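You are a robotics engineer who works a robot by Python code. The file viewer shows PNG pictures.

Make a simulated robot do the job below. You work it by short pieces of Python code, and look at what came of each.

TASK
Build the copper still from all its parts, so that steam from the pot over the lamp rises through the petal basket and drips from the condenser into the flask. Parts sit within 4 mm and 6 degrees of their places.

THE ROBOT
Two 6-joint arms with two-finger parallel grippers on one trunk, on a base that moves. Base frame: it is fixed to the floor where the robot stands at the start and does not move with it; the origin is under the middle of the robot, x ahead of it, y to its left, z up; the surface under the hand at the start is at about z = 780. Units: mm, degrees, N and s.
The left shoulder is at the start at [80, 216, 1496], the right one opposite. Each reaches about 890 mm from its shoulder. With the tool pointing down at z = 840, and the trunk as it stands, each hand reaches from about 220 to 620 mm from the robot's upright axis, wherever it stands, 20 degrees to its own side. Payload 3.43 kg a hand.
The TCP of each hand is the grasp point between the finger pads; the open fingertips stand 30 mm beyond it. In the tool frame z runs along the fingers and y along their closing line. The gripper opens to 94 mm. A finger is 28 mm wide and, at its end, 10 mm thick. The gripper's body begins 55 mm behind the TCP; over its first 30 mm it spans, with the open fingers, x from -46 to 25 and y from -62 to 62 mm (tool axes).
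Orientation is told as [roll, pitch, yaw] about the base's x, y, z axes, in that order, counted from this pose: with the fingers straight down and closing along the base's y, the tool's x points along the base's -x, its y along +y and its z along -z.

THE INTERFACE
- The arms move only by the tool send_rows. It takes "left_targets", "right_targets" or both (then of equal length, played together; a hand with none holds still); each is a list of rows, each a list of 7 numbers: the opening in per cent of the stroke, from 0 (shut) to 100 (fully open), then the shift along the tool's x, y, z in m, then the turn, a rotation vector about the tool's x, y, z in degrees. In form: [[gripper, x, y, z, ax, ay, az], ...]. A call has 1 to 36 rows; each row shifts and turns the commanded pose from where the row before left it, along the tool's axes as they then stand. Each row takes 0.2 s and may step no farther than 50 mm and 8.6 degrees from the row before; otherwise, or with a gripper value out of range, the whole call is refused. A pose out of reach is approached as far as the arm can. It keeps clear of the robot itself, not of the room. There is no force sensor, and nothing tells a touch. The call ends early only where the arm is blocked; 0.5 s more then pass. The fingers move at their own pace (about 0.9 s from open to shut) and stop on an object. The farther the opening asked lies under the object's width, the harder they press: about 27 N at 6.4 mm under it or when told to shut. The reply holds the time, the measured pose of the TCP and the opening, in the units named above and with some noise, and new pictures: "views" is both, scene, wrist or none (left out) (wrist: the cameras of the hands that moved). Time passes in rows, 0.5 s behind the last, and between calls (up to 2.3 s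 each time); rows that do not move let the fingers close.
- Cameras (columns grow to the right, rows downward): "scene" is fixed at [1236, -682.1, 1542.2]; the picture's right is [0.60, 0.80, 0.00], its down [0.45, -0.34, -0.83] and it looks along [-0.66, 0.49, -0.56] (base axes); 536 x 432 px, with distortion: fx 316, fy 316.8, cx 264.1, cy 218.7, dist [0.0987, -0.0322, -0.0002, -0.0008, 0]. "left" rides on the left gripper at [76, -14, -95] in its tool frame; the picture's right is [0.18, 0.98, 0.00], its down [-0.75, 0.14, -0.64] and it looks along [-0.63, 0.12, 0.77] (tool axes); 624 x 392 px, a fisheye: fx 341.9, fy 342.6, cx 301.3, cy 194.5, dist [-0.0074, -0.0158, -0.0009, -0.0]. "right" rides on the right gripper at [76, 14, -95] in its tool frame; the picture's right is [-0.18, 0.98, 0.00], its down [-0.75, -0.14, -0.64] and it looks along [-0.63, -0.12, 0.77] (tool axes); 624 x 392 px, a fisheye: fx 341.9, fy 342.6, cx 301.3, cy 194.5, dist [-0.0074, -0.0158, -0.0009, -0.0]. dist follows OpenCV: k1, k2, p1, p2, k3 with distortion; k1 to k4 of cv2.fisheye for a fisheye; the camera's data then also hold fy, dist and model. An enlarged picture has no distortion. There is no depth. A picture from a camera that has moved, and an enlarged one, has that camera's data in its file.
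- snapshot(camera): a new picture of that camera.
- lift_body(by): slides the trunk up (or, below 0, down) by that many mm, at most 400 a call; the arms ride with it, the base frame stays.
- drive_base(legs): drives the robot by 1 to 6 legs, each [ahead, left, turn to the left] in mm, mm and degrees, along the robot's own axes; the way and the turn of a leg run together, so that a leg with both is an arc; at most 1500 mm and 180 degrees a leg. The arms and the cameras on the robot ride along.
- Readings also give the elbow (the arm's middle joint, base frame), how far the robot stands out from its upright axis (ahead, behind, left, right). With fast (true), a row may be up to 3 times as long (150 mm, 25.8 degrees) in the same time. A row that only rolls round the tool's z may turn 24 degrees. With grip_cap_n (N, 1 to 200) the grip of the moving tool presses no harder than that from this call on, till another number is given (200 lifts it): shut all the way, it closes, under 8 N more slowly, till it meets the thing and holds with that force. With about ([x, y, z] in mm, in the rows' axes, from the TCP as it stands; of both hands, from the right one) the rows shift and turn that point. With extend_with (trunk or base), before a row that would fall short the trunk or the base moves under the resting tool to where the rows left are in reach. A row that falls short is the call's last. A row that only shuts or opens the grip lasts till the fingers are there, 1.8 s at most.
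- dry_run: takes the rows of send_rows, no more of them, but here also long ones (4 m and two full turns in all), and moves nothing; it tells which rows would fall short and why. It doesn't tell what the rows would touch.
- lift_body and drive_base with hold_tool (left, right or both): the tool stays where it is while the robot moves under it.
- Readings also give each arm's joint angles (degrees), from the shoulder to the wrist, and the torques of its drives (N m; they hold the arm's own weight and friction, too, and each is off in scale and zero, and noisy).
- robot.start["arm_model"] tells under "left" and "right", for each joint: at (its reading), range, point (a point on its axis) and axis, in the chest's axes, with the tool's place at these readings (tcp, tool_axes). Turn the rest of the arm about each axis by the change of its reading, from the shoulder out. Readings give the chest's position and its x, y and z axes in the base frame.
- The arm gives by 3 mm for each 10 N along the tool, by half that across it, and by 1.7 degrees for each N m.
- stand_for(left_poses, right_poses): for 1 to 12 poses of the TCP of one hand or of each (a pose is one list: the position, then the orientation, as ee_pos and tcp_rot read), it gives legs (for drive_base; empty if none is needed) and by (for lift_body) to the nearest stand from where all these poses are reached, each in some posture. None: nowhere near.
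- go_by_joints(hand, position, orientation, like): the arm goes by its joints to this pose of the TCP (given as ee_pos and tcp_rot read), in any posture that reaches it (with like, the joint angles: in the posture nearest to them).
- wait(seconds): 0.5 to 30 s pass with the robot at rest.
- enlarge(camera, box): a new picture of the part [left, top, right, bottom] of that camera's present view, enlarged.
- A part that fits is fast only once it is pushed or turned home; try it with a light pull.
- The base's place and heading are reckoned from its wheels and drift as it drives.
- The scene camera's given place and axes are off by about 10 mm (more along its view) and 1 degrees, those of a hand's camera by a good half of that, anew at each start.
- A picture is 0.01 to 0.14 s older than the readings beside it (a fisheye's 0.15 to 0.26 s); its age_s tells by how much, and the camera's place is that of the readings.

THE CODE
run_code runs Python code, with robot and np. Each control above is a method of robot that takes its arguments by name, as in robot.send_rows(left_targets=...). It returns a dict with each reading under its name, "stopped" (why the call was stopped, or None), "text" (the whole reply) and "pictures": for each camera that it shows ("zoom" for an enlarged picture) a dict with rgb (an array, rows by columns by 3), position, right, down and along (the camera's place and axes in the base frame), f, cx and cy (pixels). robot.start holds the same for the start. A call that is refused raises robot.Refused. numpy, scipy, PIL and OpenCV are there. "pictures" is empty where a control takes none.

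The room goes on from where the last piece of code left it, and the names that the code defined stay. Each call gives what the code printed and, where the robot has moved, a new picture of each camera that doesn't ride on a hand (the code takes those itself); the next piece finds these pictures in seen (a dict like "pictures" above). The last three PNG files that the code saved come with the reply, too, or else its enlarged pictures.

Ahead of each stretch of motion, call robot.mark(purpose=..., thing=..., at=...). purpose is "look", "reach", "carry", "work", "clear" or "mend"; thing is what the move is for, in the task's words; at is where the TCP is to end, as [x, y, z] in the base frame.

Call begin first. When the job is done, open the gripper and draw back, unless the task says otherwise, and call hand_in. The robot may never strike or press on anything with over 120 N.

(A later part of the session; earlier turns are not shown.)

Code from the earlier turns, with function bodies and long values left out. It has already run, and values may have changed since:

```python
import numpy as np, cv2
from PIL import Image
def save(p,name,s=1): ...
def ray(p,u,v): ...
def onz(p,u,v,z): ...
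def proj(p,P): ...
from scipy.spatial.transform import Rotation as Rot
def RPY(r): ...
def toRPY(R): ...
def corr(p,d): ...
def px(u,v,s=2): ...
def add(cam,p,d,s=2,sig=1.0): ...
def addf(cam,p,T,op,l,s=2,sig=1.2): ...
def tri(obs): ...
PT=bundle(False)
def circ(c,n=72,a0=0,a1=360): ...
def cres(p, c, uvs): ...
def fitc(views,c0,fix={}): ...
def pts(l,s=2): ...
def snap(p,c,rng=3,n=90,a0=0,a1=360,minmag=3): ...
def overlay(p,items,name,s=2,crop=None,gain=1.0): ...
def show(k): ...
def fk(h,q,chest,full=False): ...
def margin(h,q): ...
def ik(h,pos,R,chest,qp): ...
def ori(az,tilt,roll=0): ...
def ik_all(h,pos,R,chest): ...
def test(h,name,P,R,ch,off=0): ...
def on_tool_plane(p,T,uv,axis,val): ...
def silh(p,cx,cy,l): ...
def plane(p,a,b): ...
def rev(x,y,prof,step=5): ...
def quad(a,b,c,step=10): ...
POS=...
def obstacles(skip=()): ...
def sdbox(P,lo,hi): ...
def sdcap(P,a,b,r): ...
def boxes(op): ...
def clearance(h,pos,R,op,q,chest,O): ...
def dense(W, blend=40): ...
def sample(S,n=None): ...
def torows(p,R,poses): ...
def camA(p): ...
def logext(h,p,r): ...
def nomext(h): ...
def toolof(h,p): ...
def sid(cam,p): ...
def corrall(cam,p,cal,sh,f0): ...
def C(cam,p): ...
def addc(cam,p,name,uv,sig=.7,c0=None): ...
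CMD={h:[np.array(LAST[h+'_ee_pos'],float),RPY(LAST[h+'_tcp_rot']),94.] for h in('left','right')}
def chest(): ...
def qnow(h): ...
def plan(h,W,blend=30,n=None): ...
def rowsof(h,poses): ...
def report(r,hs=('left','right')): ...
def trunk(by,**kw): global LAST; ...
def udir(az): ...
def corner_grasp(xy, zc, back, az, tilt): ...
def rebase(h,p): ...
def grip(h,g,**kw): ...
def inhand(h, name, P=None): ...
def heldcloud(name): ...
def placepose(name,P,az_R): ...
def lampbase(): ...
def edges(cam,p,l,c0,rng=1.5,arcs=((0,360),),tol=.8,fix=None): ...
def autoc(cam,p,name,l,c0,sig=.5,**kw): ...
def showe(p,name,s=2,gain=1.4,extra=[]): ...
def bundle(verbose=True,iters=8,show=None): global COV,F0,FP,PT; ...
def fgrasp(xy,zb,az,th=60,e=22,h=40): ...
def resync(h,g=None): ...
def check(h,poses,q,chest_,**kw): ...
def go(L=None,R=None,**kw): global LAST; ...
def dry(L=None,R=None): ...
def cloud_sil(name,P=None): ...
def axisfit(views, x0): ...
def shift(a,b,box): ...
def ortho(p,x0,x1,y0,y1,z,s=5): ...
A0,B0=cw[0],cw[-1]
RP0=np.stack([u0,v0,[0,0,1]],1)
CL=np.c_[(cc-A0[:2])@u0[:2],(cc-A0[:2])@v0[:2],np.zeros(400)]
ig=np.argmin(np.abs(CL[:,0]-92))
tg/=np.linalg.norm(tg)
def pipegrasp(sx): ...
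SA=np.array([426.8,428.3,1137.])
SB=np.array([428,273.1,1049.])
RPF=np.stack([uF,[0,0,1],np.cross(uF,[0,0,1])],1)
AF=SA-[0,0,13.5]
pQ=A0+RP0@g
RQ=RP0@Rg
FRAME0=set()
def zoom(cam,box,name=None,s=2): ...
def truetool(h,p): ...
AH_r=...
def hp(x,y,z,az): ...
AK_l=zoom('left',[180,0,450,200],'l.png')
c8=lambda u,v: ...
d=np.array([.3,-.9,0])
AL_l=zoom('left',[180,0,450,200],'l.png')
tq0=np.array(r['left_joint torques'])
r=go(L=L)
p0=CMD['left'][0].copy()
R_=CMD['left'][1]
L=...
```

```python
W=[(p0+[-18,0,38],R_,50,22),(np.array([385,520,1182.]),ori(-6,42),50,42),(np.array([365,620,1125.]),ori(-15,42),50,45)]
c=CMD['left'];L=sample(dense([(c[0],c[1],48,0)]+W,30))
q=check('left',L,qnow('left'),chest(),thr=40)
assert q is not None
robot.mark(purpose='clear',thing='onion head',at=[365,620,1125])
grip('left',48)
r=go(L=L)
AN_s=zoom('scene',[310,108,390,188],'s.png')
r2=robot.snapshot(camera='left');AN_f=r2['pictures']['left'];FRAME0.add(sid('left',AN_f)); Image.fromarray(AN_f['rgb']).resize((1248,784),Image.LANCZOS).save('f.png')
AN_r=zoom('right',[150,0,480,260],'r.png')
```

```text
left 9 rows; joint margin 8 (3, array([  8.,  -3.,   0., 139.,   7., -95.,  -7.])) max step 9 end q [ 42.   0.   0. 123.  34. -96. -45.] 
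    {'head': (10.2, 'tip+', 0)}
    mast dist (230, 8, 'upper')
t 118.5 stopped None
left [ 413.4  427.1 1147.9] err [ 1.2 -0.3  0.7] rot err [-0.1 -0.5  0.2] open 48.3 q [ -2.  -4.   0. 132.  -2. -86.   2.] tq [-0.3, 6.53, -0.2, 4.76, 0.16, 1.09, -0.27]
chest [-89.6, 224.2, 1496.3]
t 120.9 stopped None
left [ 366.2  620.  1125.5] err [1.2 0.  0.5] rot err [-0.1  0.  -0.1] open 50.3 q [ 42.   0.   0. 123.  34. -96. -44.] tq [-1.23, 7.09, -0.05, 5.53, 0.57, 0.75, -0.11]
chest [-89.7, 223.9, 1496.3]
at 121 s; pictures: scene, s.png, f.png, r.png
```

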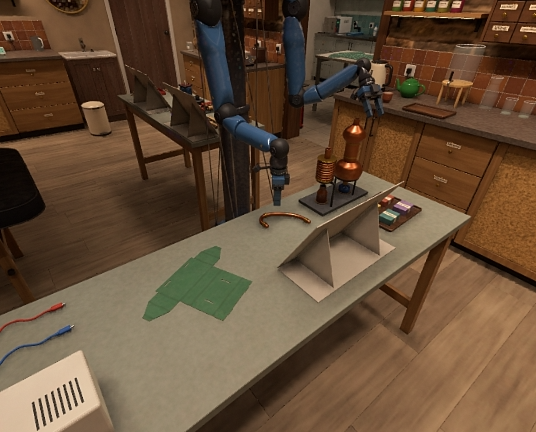

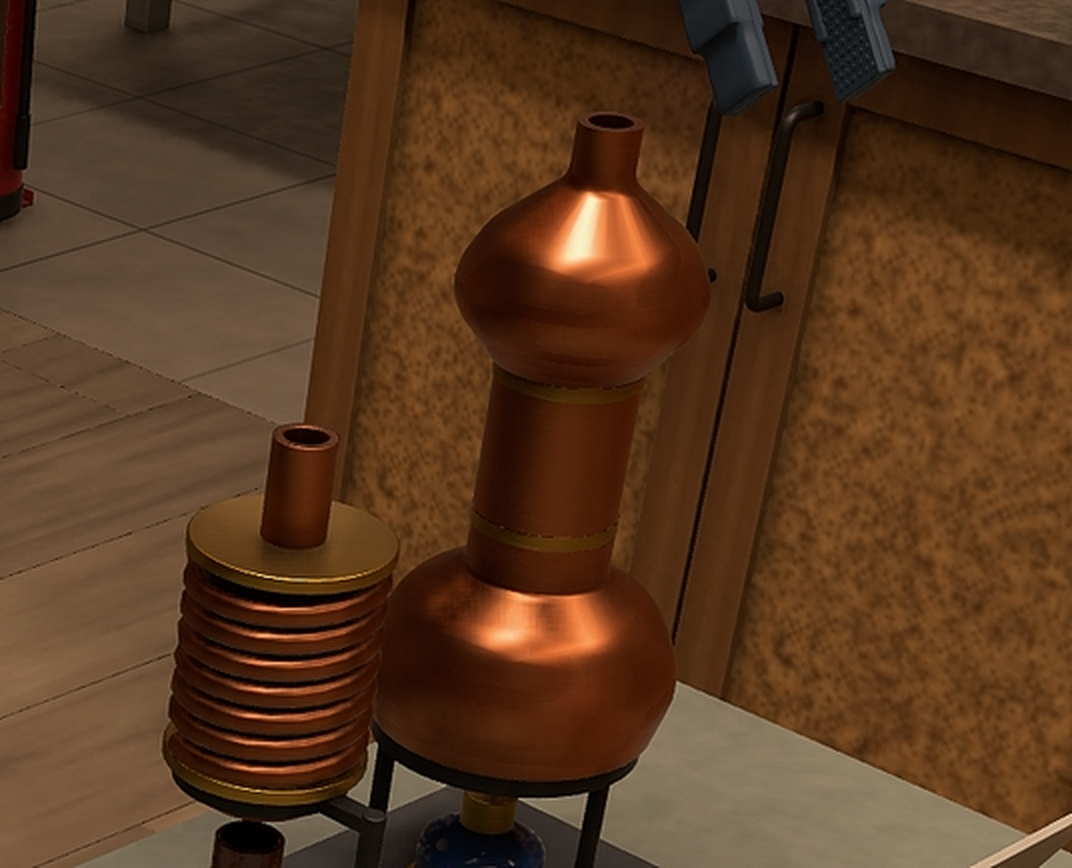

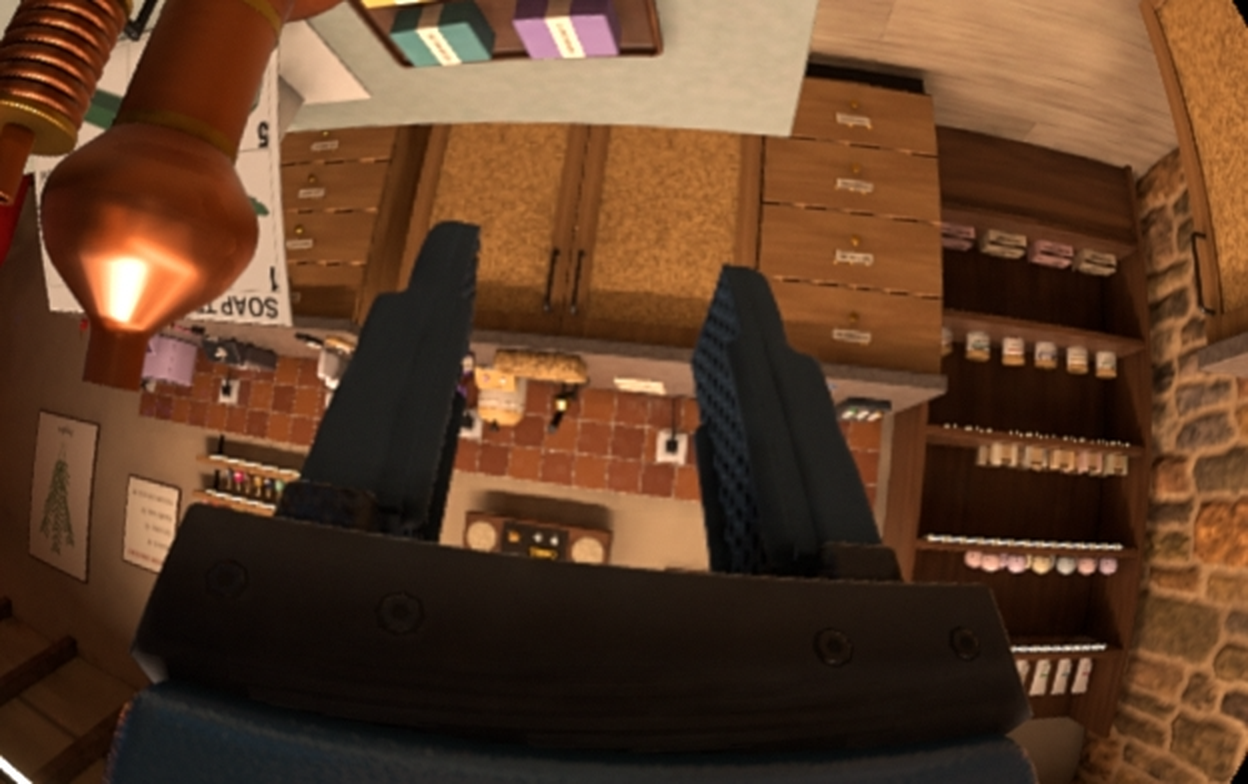

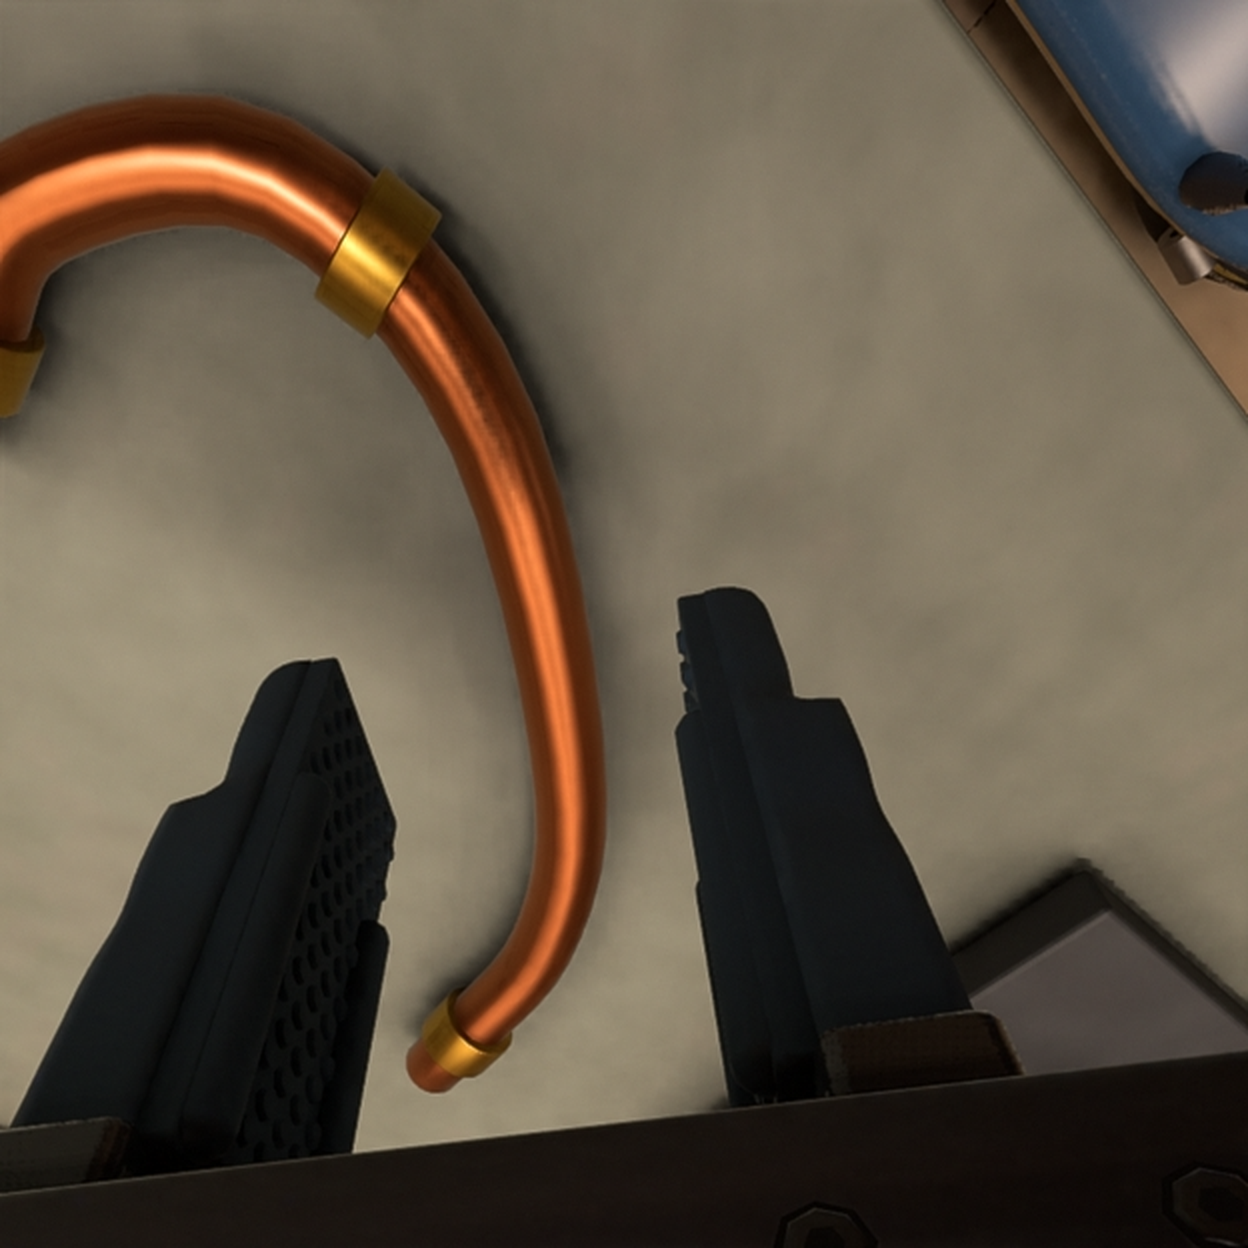

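```python
AN_r2=zoom('right',[60,0,400,260],'r.png')
pr=C('right',AN_r2)
X=A0+CL@RP0.T
# outline points of the tube
T=np.gradient(X,axis=0);T/=np.linalg.norm(T,axis=1)[:,None]
V=X-pr['position'];N=np.cross(T,V);N/=np.linalg.norm(N,axis=1)[:,None]
overlay(pr,[X[::4],(X+7.5*N)[::4],(X-7.5*N)[::4],[A0,B0],[PT['p1']]],'o.png',gain=1.3)
Pt,Rt=truetool('right',AN_r2);print(Pt,CMD['right'][0],Rot.from_matrix(Rt@CMD['right'][1].T).as_rotvec(degrees=True),truetool('right',AH_r)[0],sid('right',AN_r2),sid('right',AH_r), r['right_ee_pos'],r['right_tcp_rot'])
print(RP0.round(3).tolist())
```

```text
[376.5  52.1 880.9] [376.2  53.6 881.3] [ 0.1  0.2 -0.1] [376.3  53.  881.5] ('right', np.float64(319.1), np.float64(2.8), np.float64(976.6), np.float64(0.49), np.float64(0.409), np.float64(-0.77)) ('right', np.float64(319.1), np.float64(3.1), np.float64(976.6), np.float64(0.49), np.float64(0.408), np.float64(-0.77)) [377.8, 52.9, 881.5] [-0.2, 0.3, 50.8]
[[-0.048, -0.999, 0.0], [0.999, -0.048, 0.0], [0.0, 0.0, 1.0]]
at 121 s; pictures: r.png, o.png
```

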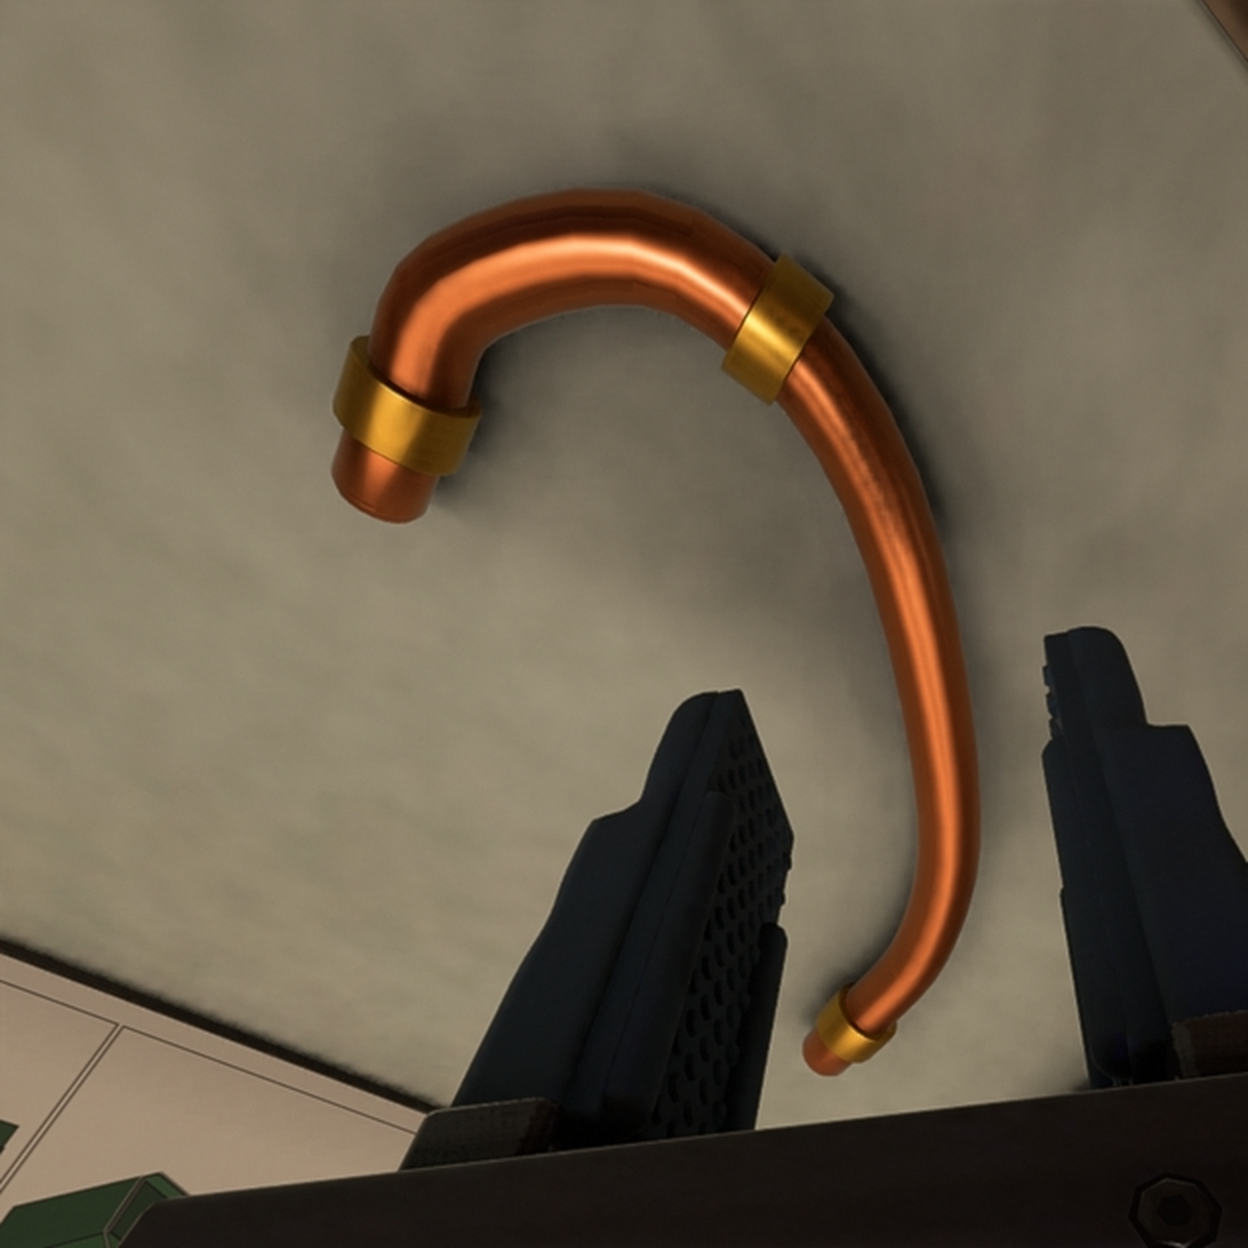

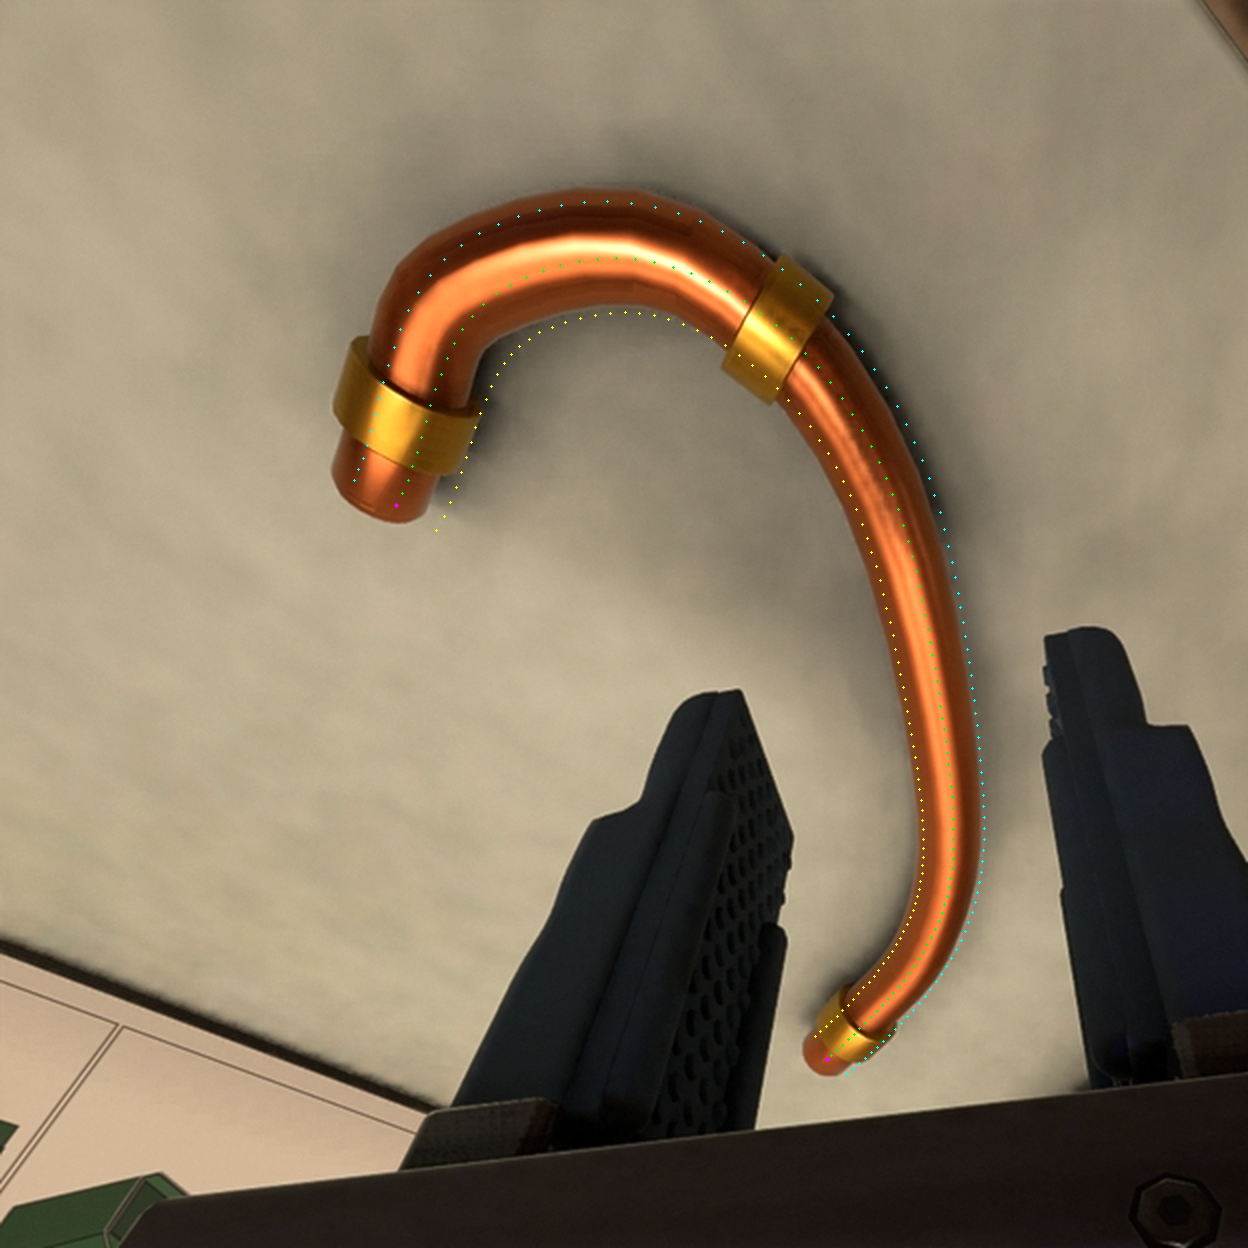

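```python
from scipy.ndimage import map_coordinates, gaussian_filter
from scipy.optimize import least_squares
def redness(p):
    a=p['rgb'].astype(float)+4
    return gaussian_filter(np.log(a[...,0])-np.log(a[...,2]),.7)
def tubeedges(pc,X,rad=7.5,rng=14,idx=None):
    F=redness(pc);T=np.gradient(X,axis=0);T/=np.linalg.norm(T,axis=1)[:,None]
    N=np.cross(T,X-pc['position']);N/=np.linalg.norm(N,axis=1)[:,None];out=[]
    for i in (range(len(X)) if idx is None else idx):
        for s in(1,-1):
            u0=proj(pc,X[i]+s*rad*N[i])[0];uc=proj(pc,X[i])[0];n=(u0-uc);w=np.linalg.norm(n);n/=w
            t=np.arange(-min(rng,w*.6),rng,.25);U=u0+t[:,None]*n
            if U.min()<1 or U[:,0].max()>F.shape[1]-2 or U[:,1].max()>F.shape[0]-2: continue
            f=map_coordinates(F,[U[:,1],U[:,0]],order=1);g=-np.gradient(f);k=g.argmax()
            out.append((i,s,*U[k],g[k]))
    return np.array(out)
def raydist(pc,uv,X):
    # distance of each pixel's ray from the polyline X
    out=[]
    for u in uv:
        o,d=ray(pc,*u);d=d/np.linalg.norm(d);V=X-o;Pp=V-np.outer(V@d,d)
        a,b=Pp[:-1],Pp[1:];e=b-a;t=np.clip(-(a*e).sum(1)/np.maximum((e*e).sum(1),1e-9),0,1)
        out.append(np.linalg.norm(a+t[:,None]*e,axis=1).min())
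    return np.array(out)
sL=np.r_[0,np.cumsum(np.linalg.norm(np.diff(CL,axis=0),axis=1))];print(len(CL),sL[-1],sL[ig])
idx=[i for i in range(0,len(CL),5) if 26<sL[i]<sL[-1]-28 and not 100<sL[i]<125]
E=tubeedges(pr,X,idx=idx)
def model(v,CL=CL): 
    Rm=Rot.from_euler('z',v[2],degrees=True).as_matrix()@RP0;G=A0+RP0@CL[ig]
    return (CL-CL[ig])@Rm.T+G+[v[0],v[1],0],Rm
s=least_squares(lambda v:raydist(pr,E[:,2:4],model(v)[0])-v[3],[0,0,0,7.5],loss='soft_l1',f_scale=.3)
print(s.x.round(2),np.abs(s.fun).mean(),np.abs(s.fun).max())
X2,Rm=model(s.x)
T=np.gradient(X2,axis=0);T/=np.linalg.norm(T,axis=1)[:,None];N=np.cross(T,X2-pr['position']);N/=np.linalg.norm(N,axis=1)[:,None]
def ringpts(c,ax,r_,n=36):
    ax=ax/np.linalg.norm(ax);a=np.cross(ax,[.3,.2,1]);a/=np.linalg.norm(a);b=np.cross(ax,a);t=np.linspace(0,2*np.pi,n,endpoint=False)
    return c+r_*(np.outer(np.cos(t),a)+np.outer(np.sin(t),b))
A1=X2[0];B1=X2[-1];vv=Rm[:,1]
overlay(pr,[X2[::4],(X2+s.x[3]*N)[::4],(X2-s.x[3]*N)[::4],np.concatenate([ringpts(P+vv*h,vv,r_) for P in(A1,B1) for h,r_ in((0,6.5),(13.5,10),(23.5,10))])],'o.png',gain=1.3)
print(A1,B1,CL[-1])
```

```text
400 306.75794663125845 151.67128726553048
[-0.5 -3.3  1.1  7.5] 0.39499917913578425 3.2469297103544976
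[429.6 -37.  789. ] [506.5 123.6 789. ] [155.1 -87.5   0. ]
at 121 s; pictures: o.png
```

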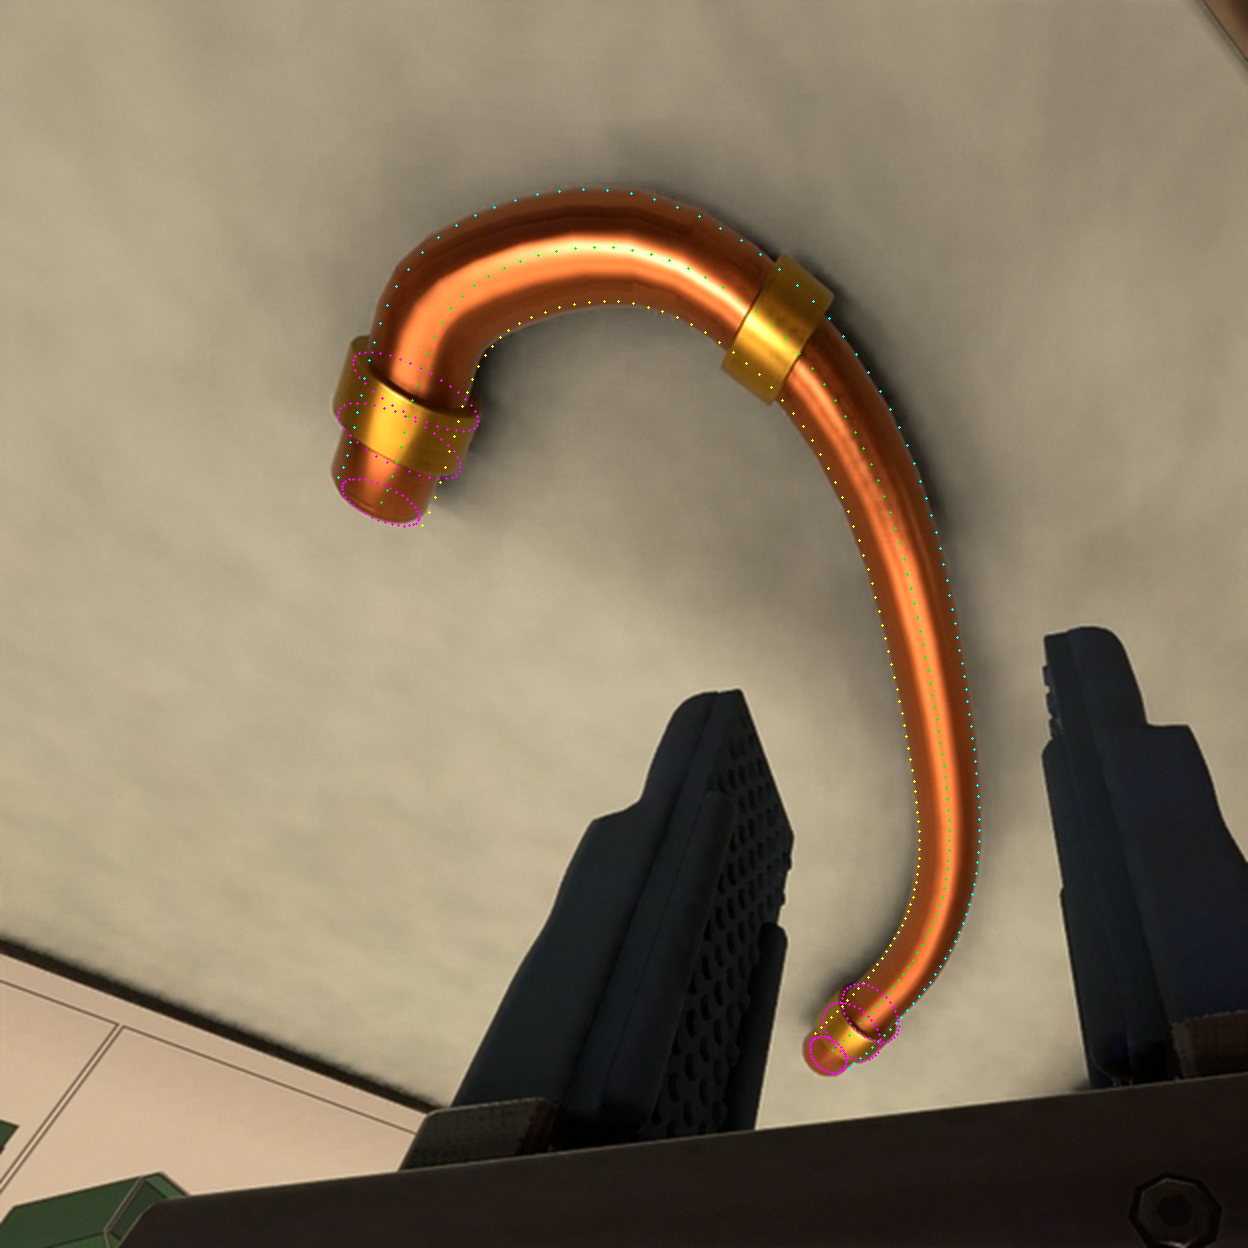

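```python
r2=robot.snapshot(camera='right');pf=r2['pictures']['right'];FRAME0.add(sid('right',pf));pfc=C('right',pf)
ua,ub=proj(pfc,A1+vv*15)[0],proj(pfc,B1+vv*15)[0];print(ua,ub)
AO_a=zoom('right',[int(ua[0]-52),max(0,int(ua[1]-52)),int(ua[0]+52),max(0,int(ua[1]-52))+104],'a.png')
AO_b=zoom('right',[int(ub[0]-52),int(ub[1]-52),int(ub[0]+52),int(ub[1]+52)],'b.png')
print(sid('right',AO_a),sid('right',AO_b),sid('right',AN_r2))
```

```text
[131.6  48.5] [269.8 244.5]
('right', np.float64(319.1), np.float64(2.8), np.float64(976.6), np.float64(0.49), np.float64(0.409), np.float64(-0.77)) ('right', np.float64(319.1), np.float64(2.8), np.float64(976.6), np.float64(0.49), np.float64(0.409), np.float64(-0.77)) ('right', np.float64(319.1), np.float64(2.8), np.float64(976.6), np.float64(0.49), np.float64(0.409), np.float64(-0.77))
at 121 s; pictures: a.png, b.png
```

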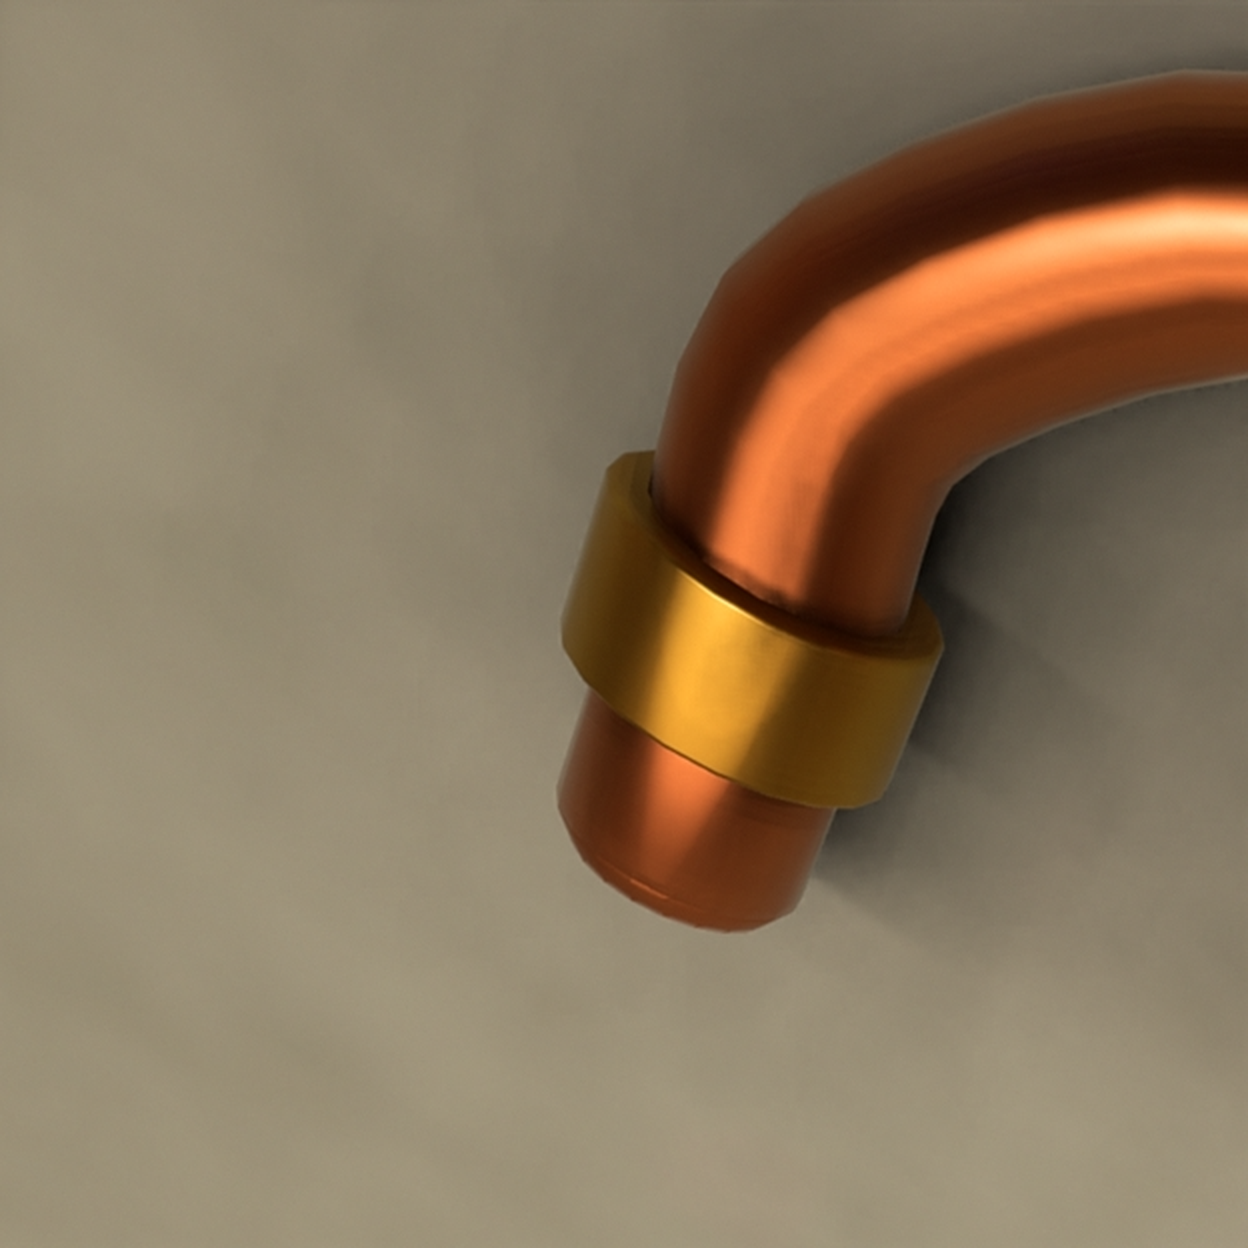

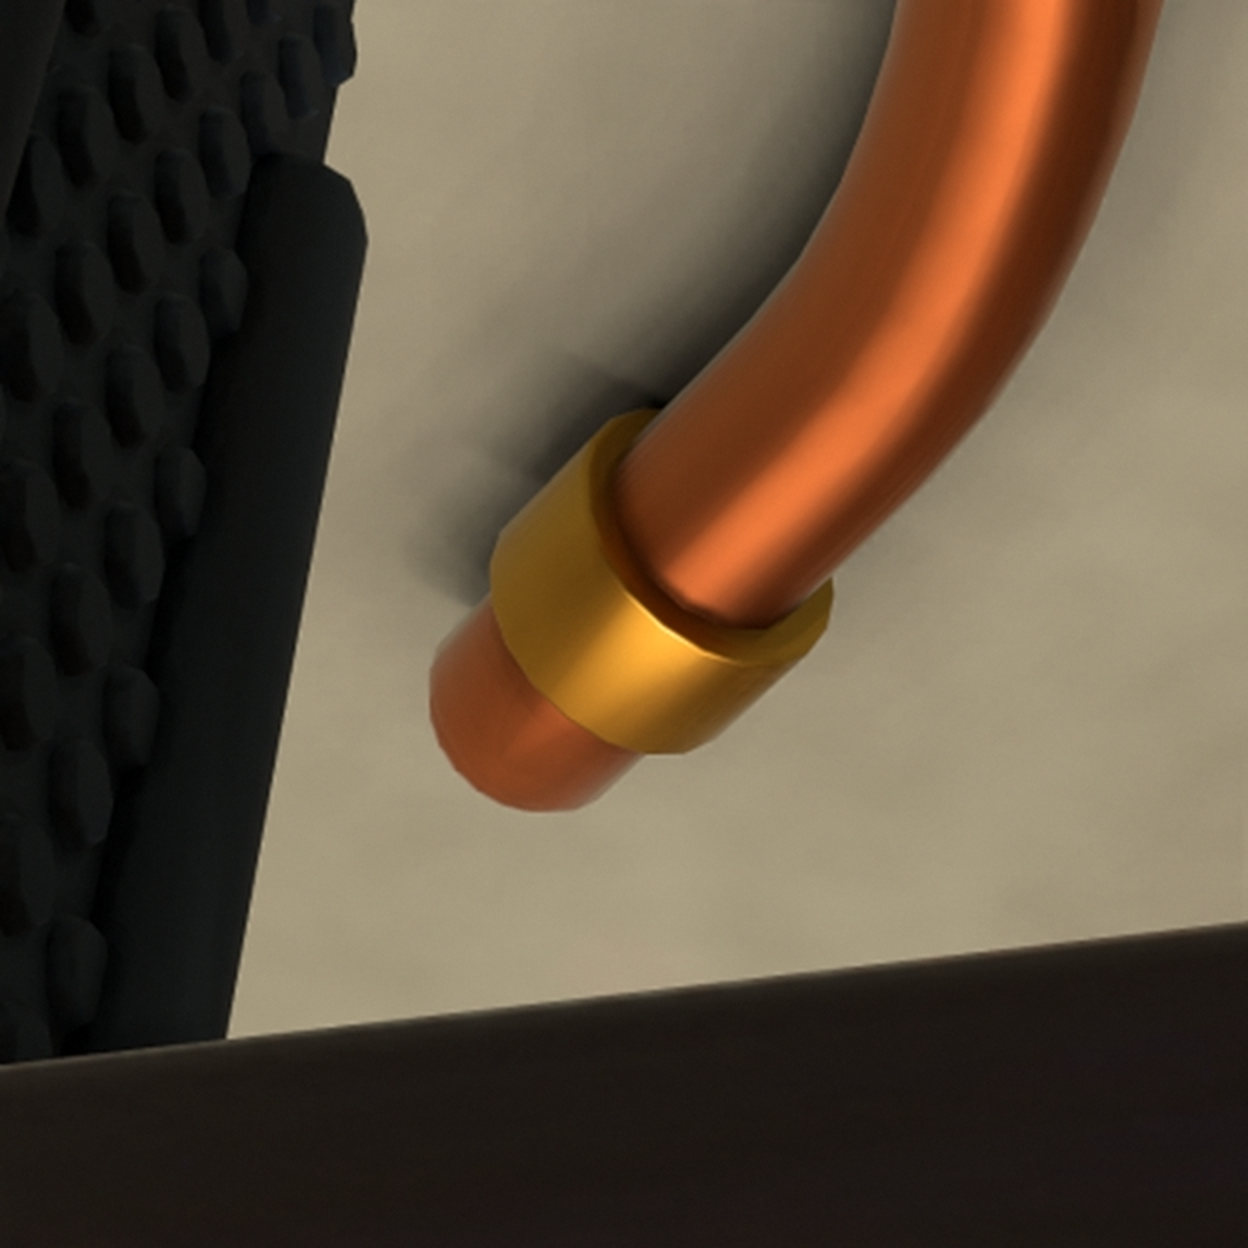

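```python
def axd(pc,uv,P,ax):
    out=[]
    for u in uv:
        o,d=ray(pc,*u);n=np.cross(d,ax);n/=np.linalg.norm(n);out.append(abs((o-P)@n))
    return np.array(out)
def ringd(pc,uv,c,ax,r_):
    Xr=ringpts(c,ax,r_,120);Xr=np.r_[Xr,Xr[:1]];return raydist(pc,uv,Xr)
pa,pb=C('right',AO_a),C('right',AO_b)
OA=dict(sp=pts([(586,695),(560,780),(834,812),(800,900)]),co=pts([(604,478),(564,615),(940,660),(890,785)]),lo=pts([(565,650),(590,688),(660,742),(750,787),(835,809)]),up=pts([(640,535),(680,572),(740,609),(830,645),(900,659)]),tip=pts([(600,880),(660,915),(730,933)]))
OB=dict(sp=pts([(485,600),(440,650),(640,758),(595,797)]),co=pts([(590,440),(505,530),(810,652),(705,740)]),lo=pts([(492,590),(515,662),(570,718),(640,752)]),up=pts([(588,490),(605,555),(650,615),(700,650),(745,662)]),tip=pts([(485,795),(540,812)]))
def endres(pc,O,P,ax,G):
    rt,rc,h1,h2,r0=G;out=[]
    if 'sp' in O:out.append(axd(pc,O['sp'],P,ax)-rt)
    if 'co' in O:out.append(axd(pc,O['co'],P,ax)-rc)
    for k,h,r_ in(('lo',h1,rc),('up',h2,rc),('tip',0,r0)):
        if k in O:out.append(ringd(pc,O[k],P+h*ax,ax,r_))
    return np.concatenate(out)
def f(v):
    ax=np.array([np.cos(v[6]),np.sin(v[6]),0])
    return np.r_[endres(pa,OA,v[:3],ax,v[7:12]),endres(pb,OB,v[3:6],ax,v[7:12]),(v[2]-789.7)*.3,(v[5]-789.7)*.3,(v[7]-v[11]-1.2)*.3]
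s=least_squares(f,[*A1,*B1,np.arctan2(vv[1],vv[0]),7.5,10.3,13.5,23,6.3],loss='soft_l1',f_scale=.2,diff_step=None,x_scale=[1]*6+[.02]+[1]*5)
v=s.x;print(v.round(2),np.degrees(v[6]),np.degrees(np.arctan2(vv[1],vv[0])),np.abs(s.fun).mean(),np.abs(s.fun).max())
ax=np.array([np.cos(v[6]),np.sin(v[6]),0]);d=v[3:6]-v[:3];print('spacing',np.linalg.norm(np.cross(d,ax)),'height',d@ax,'dist',np.linalg.norm(d))
```

```text
[429.1 -37.5 790.1 508.7 122.6 789.4  -3.1   7.8  10.4  14.3  25.9   6.6] -176.6992942063386 -176.17325497541597 0.10316404685012928 0.40368604091958105
spacing 155.243577744548 height -88.63683775459496 dist 178.76536979533233
at 121 s; pictures: none, as the robot has not moved
```

```python
GEO=v[7:12].copy()
A1=v[:3].copy();B1=v[3:6].copy()
uu=(d-(d@ax)*ax);uu/=np.linalg.norm(uu);nn=np.cross(uu,ax);RP1=np.stack([uu,ax,nn],1);print(RP1.round(3).tolist())
# centreline: offset old one along its in-plane normal to suit the tube edges
from scipy.interpolate import CubicSpline
Bl=RP1.T@(B1-A1);CLs=CL*[Bl[0]/CL[-1,0],1,1];CLs[:,1]+=(Bl[1]-CL[-1,1])*sL/sL[-1]
Tn=np.gradient(CLs,axis=0);Tn/=np.linalg.norm(Tn,axis=1)[:,None];Nn=np.stack([-Tn[:,1],Tn[:,0],0*Tn[:,0]],1)
kn=np.r_[0,22,np.linspace(38,sL[-1]-40,12),sL[-1]-24,sL[-1]]
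def clm(w): return CLs+Nn*CubicSpline(kn,np.r_[0,0,w,0,0])(sL)[:,None]*((sL>22)&(sL<sL[-1]-24))[:,None]
E=tubeedges(pr,A1+CLs@RP1.T,idx=[i for i in range(0,len(CL),3) if 32<sL[i]<sL[-1]-34 and not 100<sL[i]<125],rng=10)
s=least_squares(lambda w:np.r_[raydist(pr,E[:,2:4],A1+clm(w[:-1])@RP1.T)-w[-1],w[:-1]*.02],np.r_[np.zeros(12),7.7],loss='soft_l1',f_scale=.2)
print(s.x.round(2),np.median(np.abs(s.fun)));CL1=clm(s.x[:-1]);RT=s.x[-1]
X2=A1+CL1@RP1.T;T=np.gradient(X2,axis=0);T/=np.linalg.norm(T,axis=1)[:,None];N=np.cross(T,X2-pr['position']);N/=np.linalg.norm(N,axis=1)[:,None]
overlay(pr,[X2[ig-18:ig+19],(X2+RT*N)[::4],(X2-RT*N)[::4],np.concatenate([ringpts(P+ax*h,ax,r_) for P in(A1,B1) for h,r_ in((0,GEO[4]),(GEO[2],GEO[1]),(GEO[3],GEO[1]))])],'o.png',gain=1.3)
AP_s=zoom('scene',[315,110,375,170],'s.png')
AP_l=zoom('left',[0,60,150,240],'l.png')
```

```text
[[-0.058, -0.998, -0.0], [0.998, -0.058, 0.005], [-0.005, 0.0, 1.0]]
[ 0.5 -0.5  0.5  0.  -0.1  0.3  1.1  1.2  1.2  0.9  1.   0.8  7.4] 0.10221701784275128
at 121 s; pictures: o.png, s.png, l.png
```

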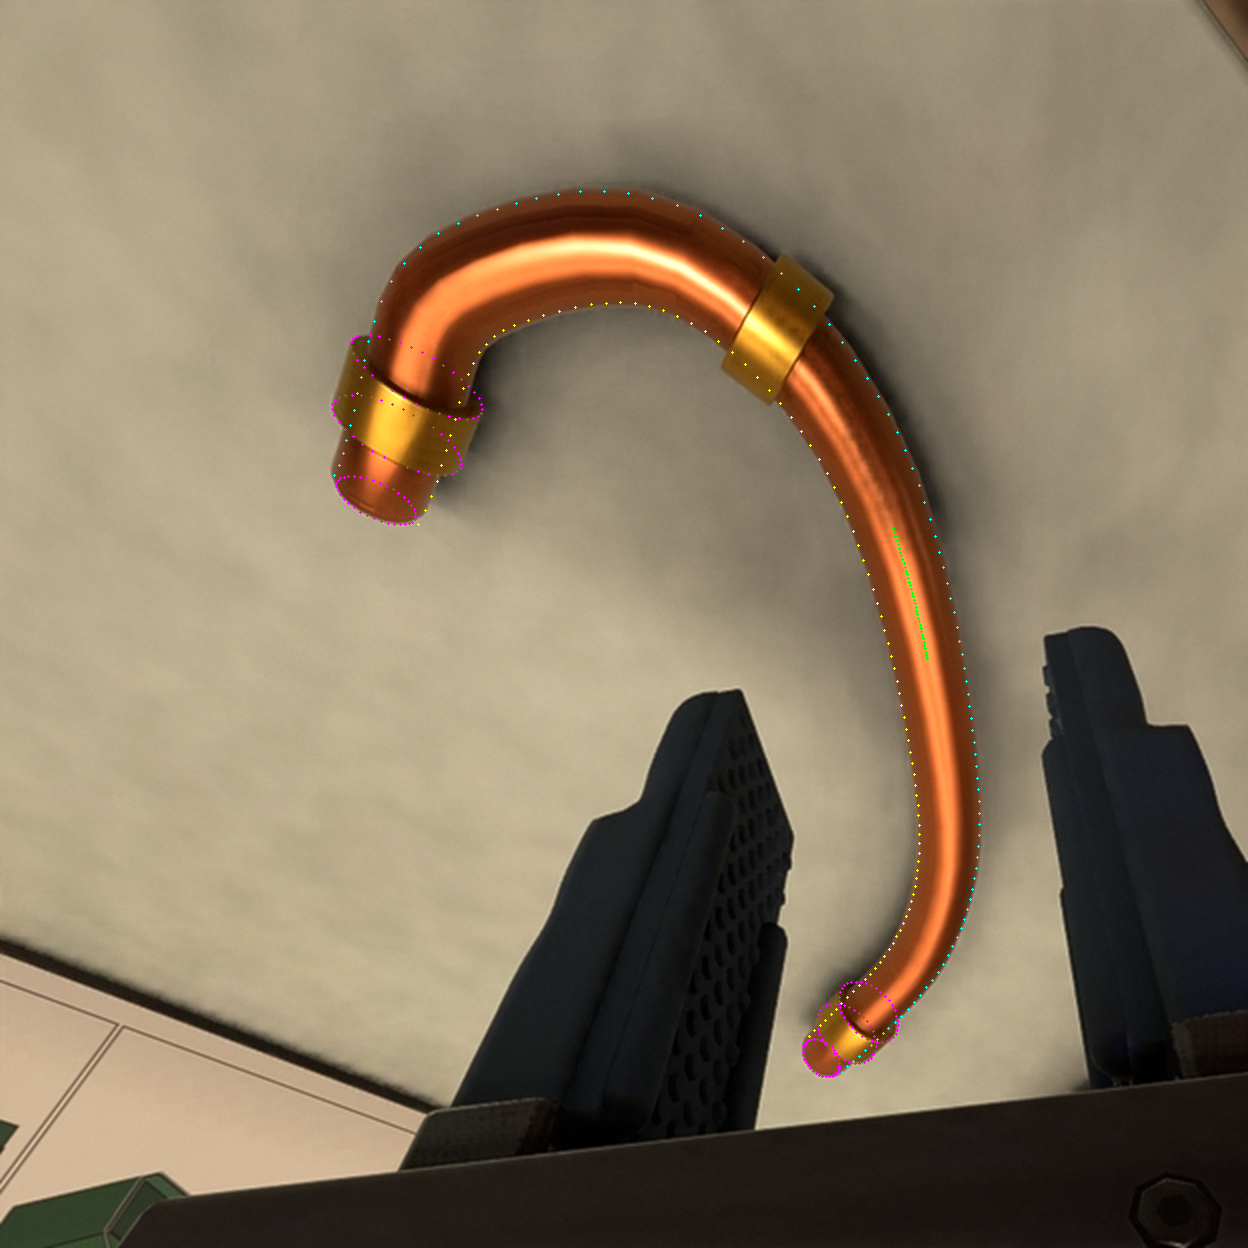

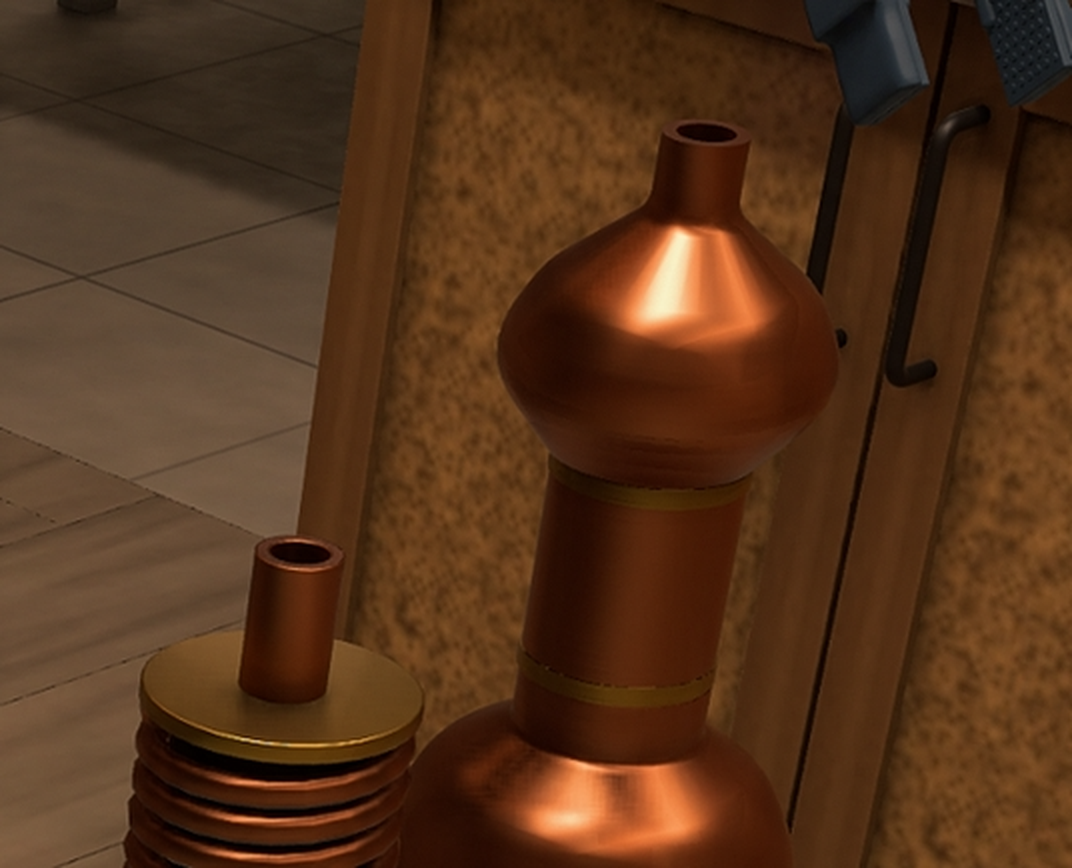

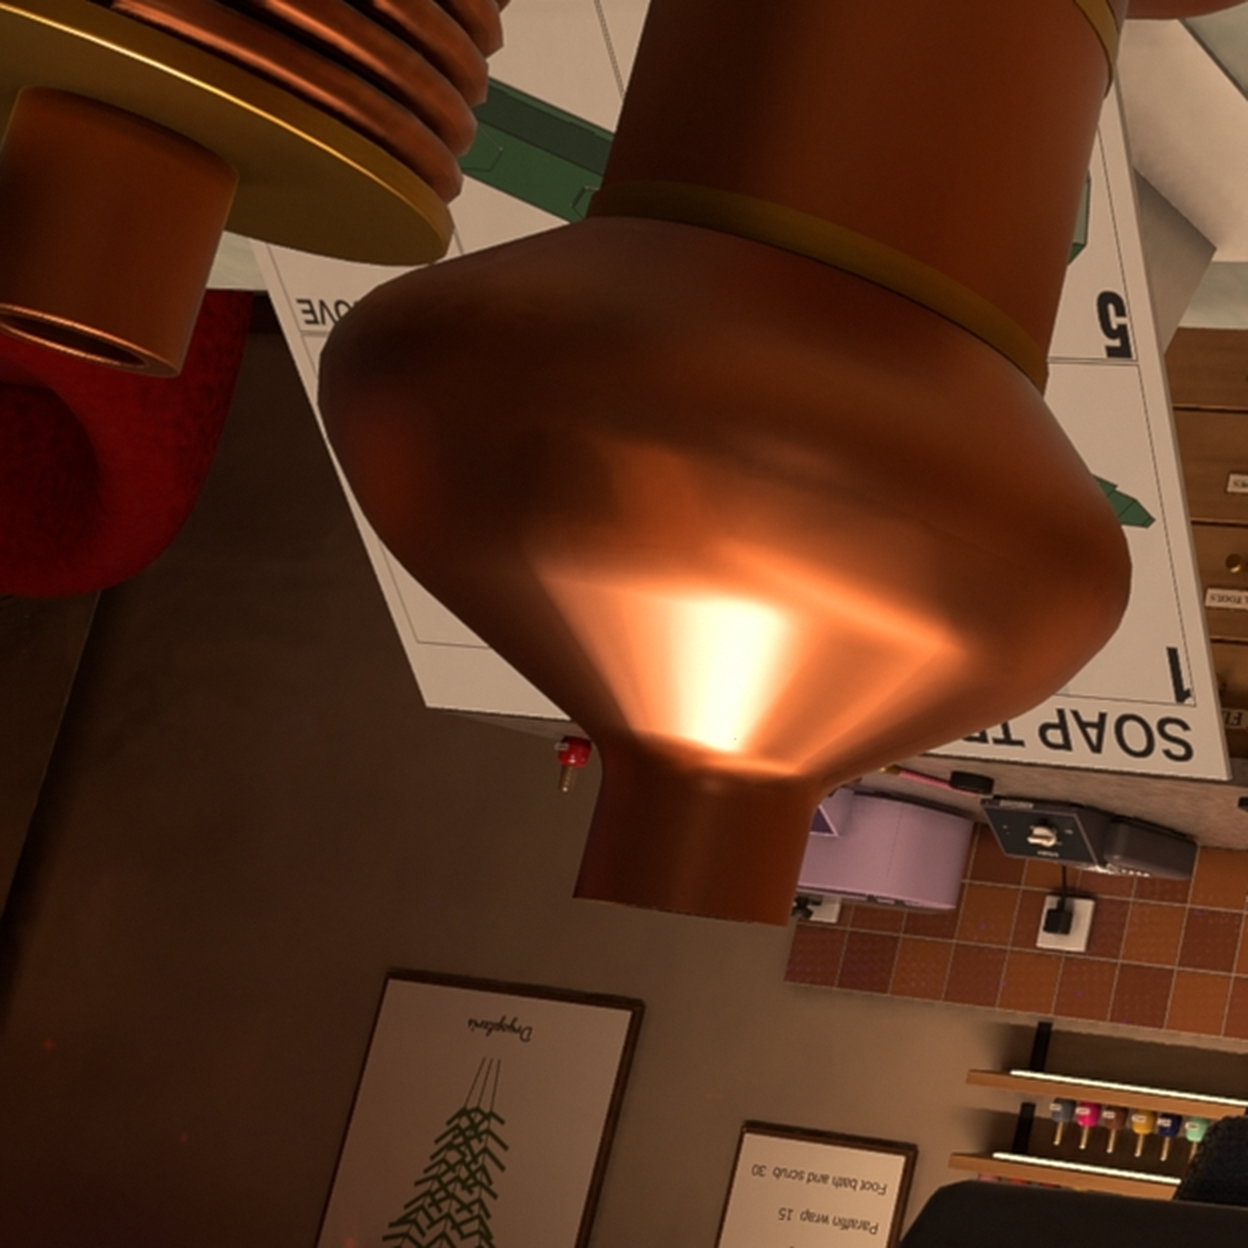

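```python
ps=C('scene',AP_s);pl=C('left',AP_l)
eA,cA=edges('scene',AP_s,[(677,130),(706,123),(737,134),(706,142)],[426.8,428.3,1137,8.4],rng=1.2,fix={2:1137,3:8.4});print(cA,len(eA))
eB,cB=edges('scene',AP_s,[(269,550),(299,541),(331,554),(299,564)],[428,273.1,1049,8.4],rng=1.2,fix={2:1049,3:8.4});print(cB,len(eB))
uA=proj(ps,cA[:3])[0];uB=proj(ps,cB[:3])[0]
print('A if on axis',silh(ps,426.8,428.3,[(uA+.5)*2-.5]),'B',silh(ps,428,273.1,[(uB+.5)*2-.5]))
print('left A',silh(pl,426.8,428.3,[(574,897),(787,925),(596,800),(808,830)]),'left B',silh(pl,428,273.1,[(180,372),(237,180),(8,135)]))
print('col',silh(pl,426.8,428.3,[(640,30),(606,170),(1095,140),(1053,320)]))
for z in(1136,1137,1138):print(onz(ps,*uA,z) if 1 else 0)
for z in(1048,1049,1050):print(onz(ps,*uB,z))
```

```text
[ 426.5  426.8 1137.     8.4] 60
[ 429.8  271.8 1049.     8.4] 54
A if on axis [(1.1, 1136.7)] B [(0.5, 1048.1)]
left A [(16.9, 1136.4), (7.8, 1136.2), (17.1, 1121.9), (7.7, 1120.8)] left B [(9.4, 1048.2), (9.2, 1009.4), (15.2, 1017.2)]
col [(33.1, 1007.4), (32.7, 1030.1), (25.1, 990.4), (24.8, 1025.3)]
[ 424.5  429.5 1136. ]
[ 426.5  426.8 1137. ]
[ 428.4  424.1 1138. ]
[ 428.2  273.7 1048. ]
[ 429.8  271.8 1049. ]
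[ 431.4  269.9 1050. ]
at 121 s; pictures: none, as the robot has not moved
```

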